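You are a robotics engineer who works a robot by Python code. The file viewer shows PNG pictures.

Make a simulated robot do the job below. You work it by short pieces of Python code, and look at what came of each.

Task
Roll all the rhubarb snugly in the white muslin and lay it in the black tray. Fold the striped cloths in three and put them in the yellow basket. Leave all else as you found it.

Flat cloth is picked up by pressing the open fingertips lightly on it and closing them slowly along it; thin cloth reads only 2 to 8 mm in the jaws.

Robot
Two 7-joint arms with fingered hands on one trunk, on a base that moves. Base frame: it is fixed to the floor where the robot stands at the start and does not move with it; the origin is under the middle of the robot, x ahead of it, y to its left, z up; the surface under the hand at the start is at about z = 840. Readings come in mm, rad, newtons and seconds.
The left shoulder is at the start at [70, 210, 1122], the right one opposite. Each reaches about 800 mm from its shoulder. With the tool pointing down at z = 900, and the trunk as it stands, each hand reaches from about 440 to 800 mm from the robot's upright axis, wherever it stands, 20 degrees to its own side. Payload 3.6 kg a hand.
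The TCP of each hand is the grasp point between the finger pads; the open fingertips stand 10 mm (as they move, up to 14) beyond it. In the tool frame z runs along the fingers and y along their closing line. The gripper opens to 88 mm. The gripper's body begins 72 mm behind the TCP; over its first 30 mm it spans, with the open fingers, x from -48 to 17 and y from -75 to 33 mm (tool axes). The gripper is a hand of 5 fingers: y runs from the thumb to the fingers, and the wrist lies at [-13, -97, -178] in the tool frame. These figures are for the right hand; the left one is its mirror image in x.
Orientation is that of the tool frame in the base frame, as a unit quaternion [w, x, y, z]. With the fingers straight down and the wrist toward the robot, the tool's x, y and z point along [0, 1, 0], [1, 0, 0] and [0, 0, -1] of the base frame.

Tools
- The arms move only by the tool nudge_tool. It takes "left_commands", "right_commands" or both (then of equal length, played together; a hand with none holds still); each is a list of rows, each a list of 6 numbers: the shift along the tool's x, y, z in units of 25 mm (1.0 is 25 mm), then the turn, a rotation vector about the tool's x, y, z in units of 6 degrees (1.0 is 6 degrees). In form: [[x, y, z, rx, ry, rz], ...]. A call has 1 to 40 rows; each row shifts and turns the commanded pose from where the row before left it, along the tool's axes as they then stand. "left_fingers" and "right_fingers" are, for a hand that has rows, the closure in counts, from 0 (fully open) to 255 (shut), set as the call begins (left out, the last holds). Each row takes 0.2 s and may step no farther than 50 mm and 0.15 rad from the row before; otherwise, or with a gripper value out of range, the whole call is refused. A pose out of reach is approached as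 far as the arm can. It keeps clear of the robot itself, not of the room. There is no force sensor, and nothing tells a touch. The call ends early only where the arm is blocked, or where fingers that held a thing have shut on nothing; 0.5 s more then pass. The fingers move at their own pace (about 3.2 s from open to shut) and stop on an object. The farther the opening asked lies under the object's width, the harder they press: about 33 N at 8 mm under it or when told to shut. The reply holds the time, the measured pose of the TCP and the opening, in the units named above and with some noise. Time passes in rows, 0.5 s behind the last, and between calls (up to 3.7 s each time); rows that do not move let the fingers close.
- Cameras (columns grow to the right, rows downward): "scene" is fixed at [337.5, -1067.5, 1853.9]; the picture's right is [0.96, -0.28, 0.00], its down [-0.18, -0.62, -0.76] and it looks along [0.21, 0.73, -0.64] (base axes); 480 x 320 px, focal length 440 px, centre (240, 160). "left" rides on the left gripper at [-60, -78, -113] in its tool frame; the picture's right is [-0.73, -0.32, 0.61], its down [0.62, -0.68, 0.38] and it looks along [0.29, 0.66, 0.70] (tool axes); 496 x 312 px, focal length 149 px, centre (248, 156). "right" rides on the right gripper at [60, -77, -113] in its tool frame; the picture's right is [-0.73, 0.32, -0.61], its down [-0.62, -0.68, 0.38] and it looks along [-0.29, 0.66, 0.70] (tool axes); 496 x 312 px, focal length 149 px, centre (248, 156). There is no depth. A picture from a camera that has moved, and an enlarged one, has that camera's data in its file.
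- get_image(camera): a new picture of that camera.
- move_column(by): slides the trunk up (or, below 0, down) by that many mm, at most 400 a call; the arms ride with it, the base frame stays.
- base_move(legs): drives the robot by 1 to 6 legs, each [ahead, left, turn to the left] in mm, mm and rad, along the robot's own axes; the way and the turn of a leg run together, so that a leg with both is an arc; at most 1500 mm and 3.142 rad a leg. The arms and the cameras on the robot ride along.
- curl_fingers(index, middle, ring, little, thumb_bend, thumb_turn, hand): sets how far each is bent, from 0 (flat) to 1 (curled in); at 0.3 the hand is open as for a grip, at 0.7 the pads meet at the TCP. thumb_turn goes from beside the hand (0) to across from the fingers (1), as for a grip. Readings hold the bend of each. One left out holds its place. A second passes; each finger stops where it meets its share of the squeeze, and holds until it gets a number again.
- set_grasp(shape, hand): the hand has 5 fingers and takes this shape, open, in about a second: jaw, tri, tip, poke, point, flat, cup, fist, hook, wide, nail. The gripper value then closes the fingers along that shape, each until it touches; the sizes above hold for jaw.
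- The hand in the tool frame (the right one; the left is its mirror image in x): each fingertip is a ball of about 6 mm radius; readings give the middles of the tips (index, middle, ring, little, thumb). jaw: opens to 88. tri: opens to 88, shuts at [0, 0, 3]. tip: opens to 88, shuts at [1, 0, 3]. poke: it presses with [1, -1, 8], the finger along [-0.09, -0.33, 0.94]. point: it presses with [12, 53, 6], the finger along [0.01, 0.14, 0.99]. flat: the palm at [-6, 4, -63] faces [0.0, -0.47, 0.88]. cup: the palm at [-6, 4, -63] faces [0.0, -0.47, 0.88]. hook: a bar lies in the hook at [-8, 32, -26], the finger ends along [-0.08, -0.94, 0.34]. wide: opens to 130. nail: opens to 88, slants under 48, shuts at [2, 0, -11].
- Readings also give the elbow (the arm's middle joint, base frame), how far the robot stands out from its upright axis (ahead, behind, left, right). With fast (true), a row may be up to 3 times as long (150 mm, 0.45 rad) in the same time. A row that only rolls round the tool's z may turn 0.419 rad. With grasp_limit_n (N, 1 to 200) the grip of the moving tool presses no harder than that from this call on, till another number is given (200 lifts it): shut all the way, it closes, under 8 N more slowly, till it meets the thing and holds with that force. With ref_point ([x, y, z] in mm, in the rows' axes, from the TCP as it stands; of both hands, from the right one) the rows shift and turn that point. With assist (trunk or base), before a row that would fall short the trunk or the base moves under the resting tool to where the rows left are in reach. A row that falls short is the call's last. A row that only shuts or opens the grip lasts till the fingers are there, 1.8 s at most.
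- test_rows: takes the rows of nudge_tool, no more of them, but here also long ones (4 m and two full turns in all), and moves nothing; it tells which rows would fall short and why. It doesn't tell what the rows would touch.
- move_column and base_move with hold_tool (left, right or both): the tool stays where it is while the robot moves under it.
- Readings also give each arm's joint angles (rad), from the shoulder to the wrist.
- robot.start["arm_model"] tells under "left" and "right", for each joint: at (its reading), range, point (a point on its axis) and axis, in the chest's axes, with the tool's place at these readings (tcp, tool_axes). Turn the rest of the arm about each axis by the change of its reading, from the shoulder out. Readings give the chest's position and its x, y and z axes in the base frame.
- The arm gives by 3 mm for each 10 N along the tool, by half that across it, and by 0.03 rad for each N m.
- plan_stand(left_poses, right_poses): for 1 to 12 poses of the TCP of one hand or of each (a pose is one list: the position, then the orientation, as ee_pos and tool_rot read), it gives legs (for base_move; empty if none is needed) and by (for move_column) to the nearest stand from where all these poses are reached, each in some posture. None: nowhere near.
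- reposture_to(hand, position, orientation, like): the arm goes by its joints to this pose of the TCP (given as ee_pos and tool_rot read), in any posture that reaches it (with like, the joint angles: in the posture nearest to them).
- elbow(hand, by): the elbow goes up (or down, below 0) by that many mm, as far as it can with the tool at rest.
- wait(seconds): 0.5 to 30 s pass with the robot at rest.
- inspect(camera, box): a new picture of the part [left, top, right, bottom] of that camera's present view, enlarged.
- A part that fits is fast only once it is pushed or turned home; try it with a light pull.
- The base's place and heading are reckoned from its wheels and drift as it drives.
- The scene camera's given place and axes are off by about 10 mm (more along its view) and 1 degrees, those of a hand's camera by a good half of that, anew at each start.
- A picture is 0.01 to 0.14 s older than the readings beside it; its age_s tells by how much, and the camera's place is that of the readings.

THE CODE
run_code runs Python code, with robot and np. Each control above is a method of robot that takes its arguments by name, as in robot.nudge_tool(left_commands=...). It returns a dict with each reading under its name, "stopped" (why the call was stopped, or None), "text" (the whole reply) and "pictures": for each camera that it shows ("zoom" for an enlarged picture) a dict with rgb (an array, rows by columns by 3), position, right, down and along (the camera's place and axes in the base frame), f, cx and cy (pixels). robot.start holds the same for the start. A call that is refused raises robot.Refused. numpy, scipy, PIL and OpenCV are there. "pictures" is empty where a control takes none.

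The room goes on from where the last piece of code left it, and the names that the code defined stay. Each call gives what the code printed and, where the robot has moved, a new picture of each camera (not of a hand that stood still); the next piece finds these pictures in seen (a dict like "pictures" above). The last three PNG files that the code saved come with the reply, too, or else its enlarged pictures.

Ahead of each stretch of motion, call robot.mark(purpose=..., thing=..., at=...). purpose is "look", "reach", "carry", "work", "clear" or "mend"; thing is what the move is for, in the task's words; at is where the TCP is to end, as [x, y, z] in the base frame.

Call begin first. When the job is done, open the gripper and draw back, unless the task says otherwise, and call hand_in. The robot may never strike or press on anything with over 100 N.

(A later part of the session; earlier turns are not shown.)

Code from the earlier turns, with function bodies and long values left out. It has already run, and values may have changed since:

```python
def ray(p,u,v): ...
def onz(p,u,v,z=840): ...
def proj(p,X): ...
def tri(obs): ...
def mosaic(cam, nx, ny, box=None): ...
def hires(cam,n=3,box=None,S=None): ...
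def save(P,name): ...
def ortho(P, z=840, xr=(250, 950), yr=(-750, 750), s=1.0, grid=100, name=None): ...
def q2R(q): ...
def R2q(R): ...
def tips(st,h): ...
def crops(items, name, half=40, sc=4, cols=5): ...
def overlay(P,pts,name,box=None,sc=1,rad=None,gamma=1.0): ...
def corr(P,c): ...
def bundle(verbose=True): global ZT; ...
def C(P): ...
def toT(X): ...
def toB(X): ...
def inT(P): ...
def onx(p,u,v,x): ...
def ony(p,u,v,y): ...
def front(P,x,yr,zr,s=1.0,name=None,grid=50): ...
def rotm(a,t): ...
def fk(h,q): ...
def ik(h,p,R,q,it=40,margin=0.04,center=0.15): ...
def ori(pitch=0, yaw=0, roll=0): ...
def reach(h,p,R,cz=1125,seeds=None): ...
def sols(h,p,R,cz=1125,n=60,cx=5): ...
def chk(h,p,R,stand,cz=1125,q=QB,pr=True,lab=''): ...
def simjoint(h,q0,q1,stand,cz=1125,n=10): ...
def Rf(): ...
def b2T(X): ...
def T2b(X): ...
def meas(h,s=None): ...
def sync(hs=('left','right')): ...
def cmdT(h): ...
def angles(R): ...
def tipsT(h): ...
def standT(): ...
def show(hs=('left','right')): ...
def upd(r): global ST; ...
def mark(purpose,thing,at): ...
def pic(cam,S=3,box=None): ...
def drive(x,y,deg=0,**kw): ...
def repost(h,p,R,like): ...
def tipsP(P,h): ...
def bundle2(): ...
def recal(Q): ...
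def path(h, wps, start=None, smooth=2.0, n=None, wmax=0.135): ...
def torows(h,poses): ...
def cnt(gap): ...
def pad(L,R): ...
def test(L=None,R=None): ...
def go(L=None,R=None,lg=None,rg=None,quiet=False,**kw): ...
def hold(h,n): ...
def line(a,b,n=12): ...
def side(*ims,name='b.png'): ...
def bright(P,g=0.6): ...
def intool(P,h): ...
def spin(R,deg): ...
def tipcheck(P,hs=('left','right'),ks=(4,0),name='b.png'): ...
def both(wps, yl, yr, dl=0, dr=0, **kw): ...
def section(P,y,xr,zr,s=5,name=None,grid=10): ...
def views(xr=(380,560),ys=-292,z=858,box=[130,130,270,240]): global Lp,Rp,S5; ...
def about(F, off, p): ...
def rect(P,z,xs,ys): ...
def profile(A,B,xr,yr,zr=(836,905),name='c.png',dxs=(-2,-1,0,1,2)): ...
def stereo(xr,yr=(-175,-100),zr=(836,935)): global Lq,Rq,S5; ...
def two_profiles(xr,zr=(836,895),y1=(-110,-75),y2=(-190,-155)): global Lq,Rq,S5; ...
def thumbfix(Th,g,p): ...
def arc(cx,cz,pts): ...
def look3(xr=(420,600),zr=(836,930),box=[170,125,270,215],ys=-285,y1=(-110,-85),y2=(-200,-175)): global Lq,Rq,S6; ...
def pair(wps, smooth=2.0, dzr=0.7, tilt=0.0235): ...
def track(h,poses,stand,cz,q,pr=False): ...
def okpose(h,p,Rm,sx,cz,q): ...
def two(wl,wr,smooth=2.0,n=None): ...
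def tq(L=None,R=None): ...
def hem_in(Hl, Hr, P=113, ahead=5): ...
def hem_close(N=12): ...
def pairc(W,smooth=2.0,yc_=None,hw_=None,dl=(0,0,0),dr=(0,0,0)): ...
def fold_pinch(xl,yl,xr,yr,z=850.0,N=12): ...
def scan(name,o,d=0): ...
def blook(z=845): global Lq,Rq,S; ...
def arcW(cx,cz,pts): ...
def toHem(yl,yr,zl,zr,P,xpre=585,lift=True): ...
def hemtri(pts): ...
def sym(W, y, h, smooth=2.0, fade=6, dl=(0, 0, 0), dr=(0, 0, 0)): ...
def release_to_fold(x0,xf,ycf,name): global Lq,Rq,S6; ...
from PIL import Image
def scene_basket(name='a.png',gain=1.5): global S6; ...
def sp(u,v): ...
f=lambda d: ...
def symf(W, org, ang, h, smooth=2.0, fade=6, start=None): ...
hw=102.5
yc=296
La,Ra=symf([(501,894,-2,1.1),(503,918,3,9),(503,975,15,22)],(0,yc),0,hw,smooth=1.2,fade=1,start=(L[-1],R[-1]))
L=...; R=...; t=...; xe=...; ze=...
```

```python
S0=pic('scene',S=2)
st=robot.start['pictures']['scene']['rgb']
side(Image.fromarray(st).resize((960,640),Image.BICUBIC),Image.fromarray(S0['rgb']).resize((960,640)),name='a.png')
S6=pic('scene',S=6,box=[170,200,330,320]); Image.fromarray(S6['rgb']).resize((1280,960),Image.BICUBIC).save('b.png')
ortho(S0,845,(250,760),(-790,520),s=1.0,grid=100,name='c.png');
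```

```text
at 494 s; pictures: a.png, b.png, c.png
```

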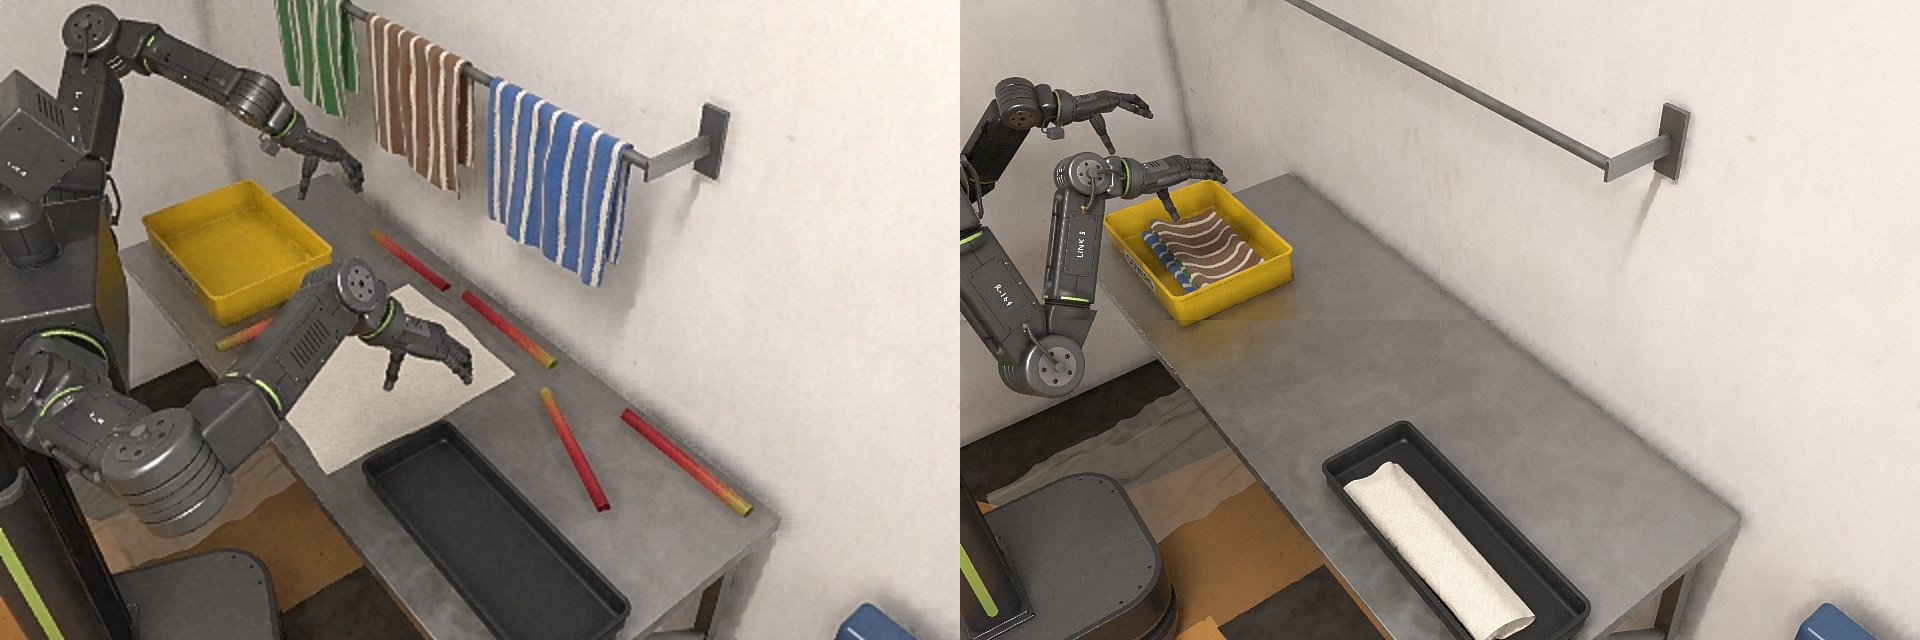

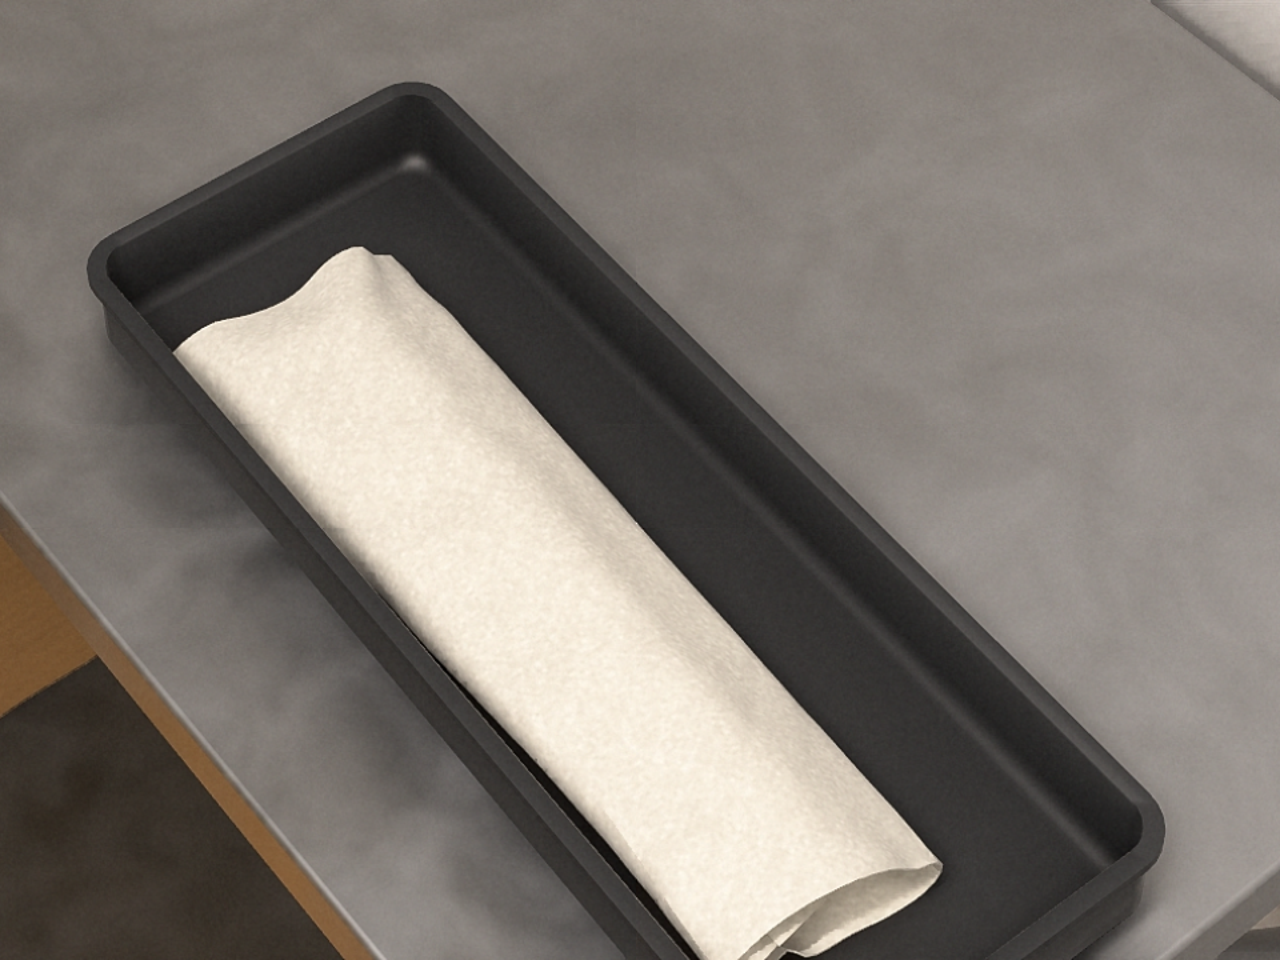

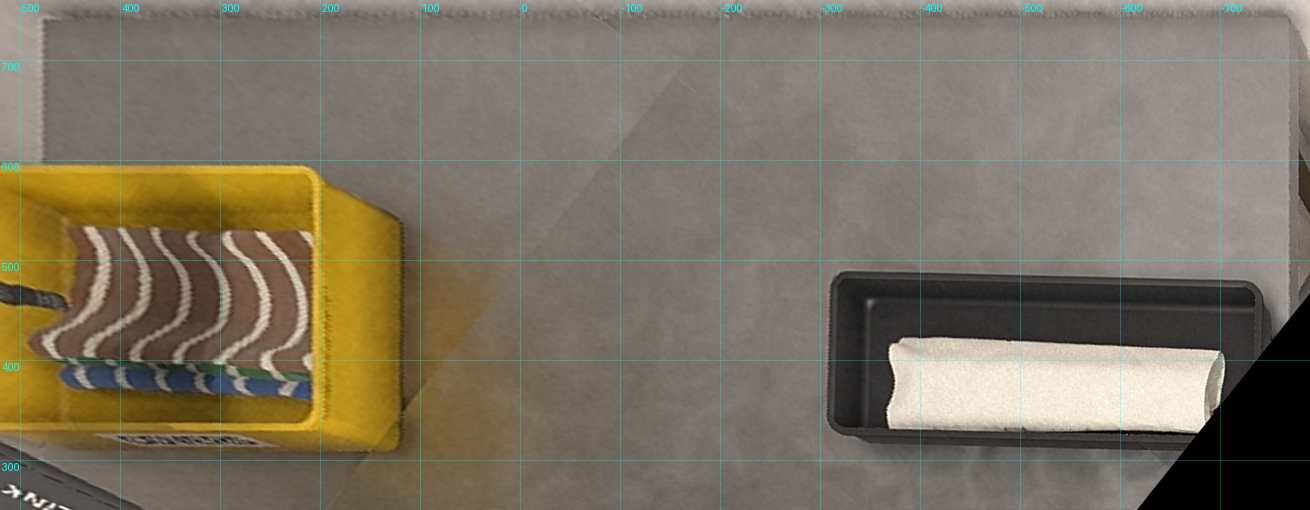

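Request:
hand_in()

```text
Handed in.
```

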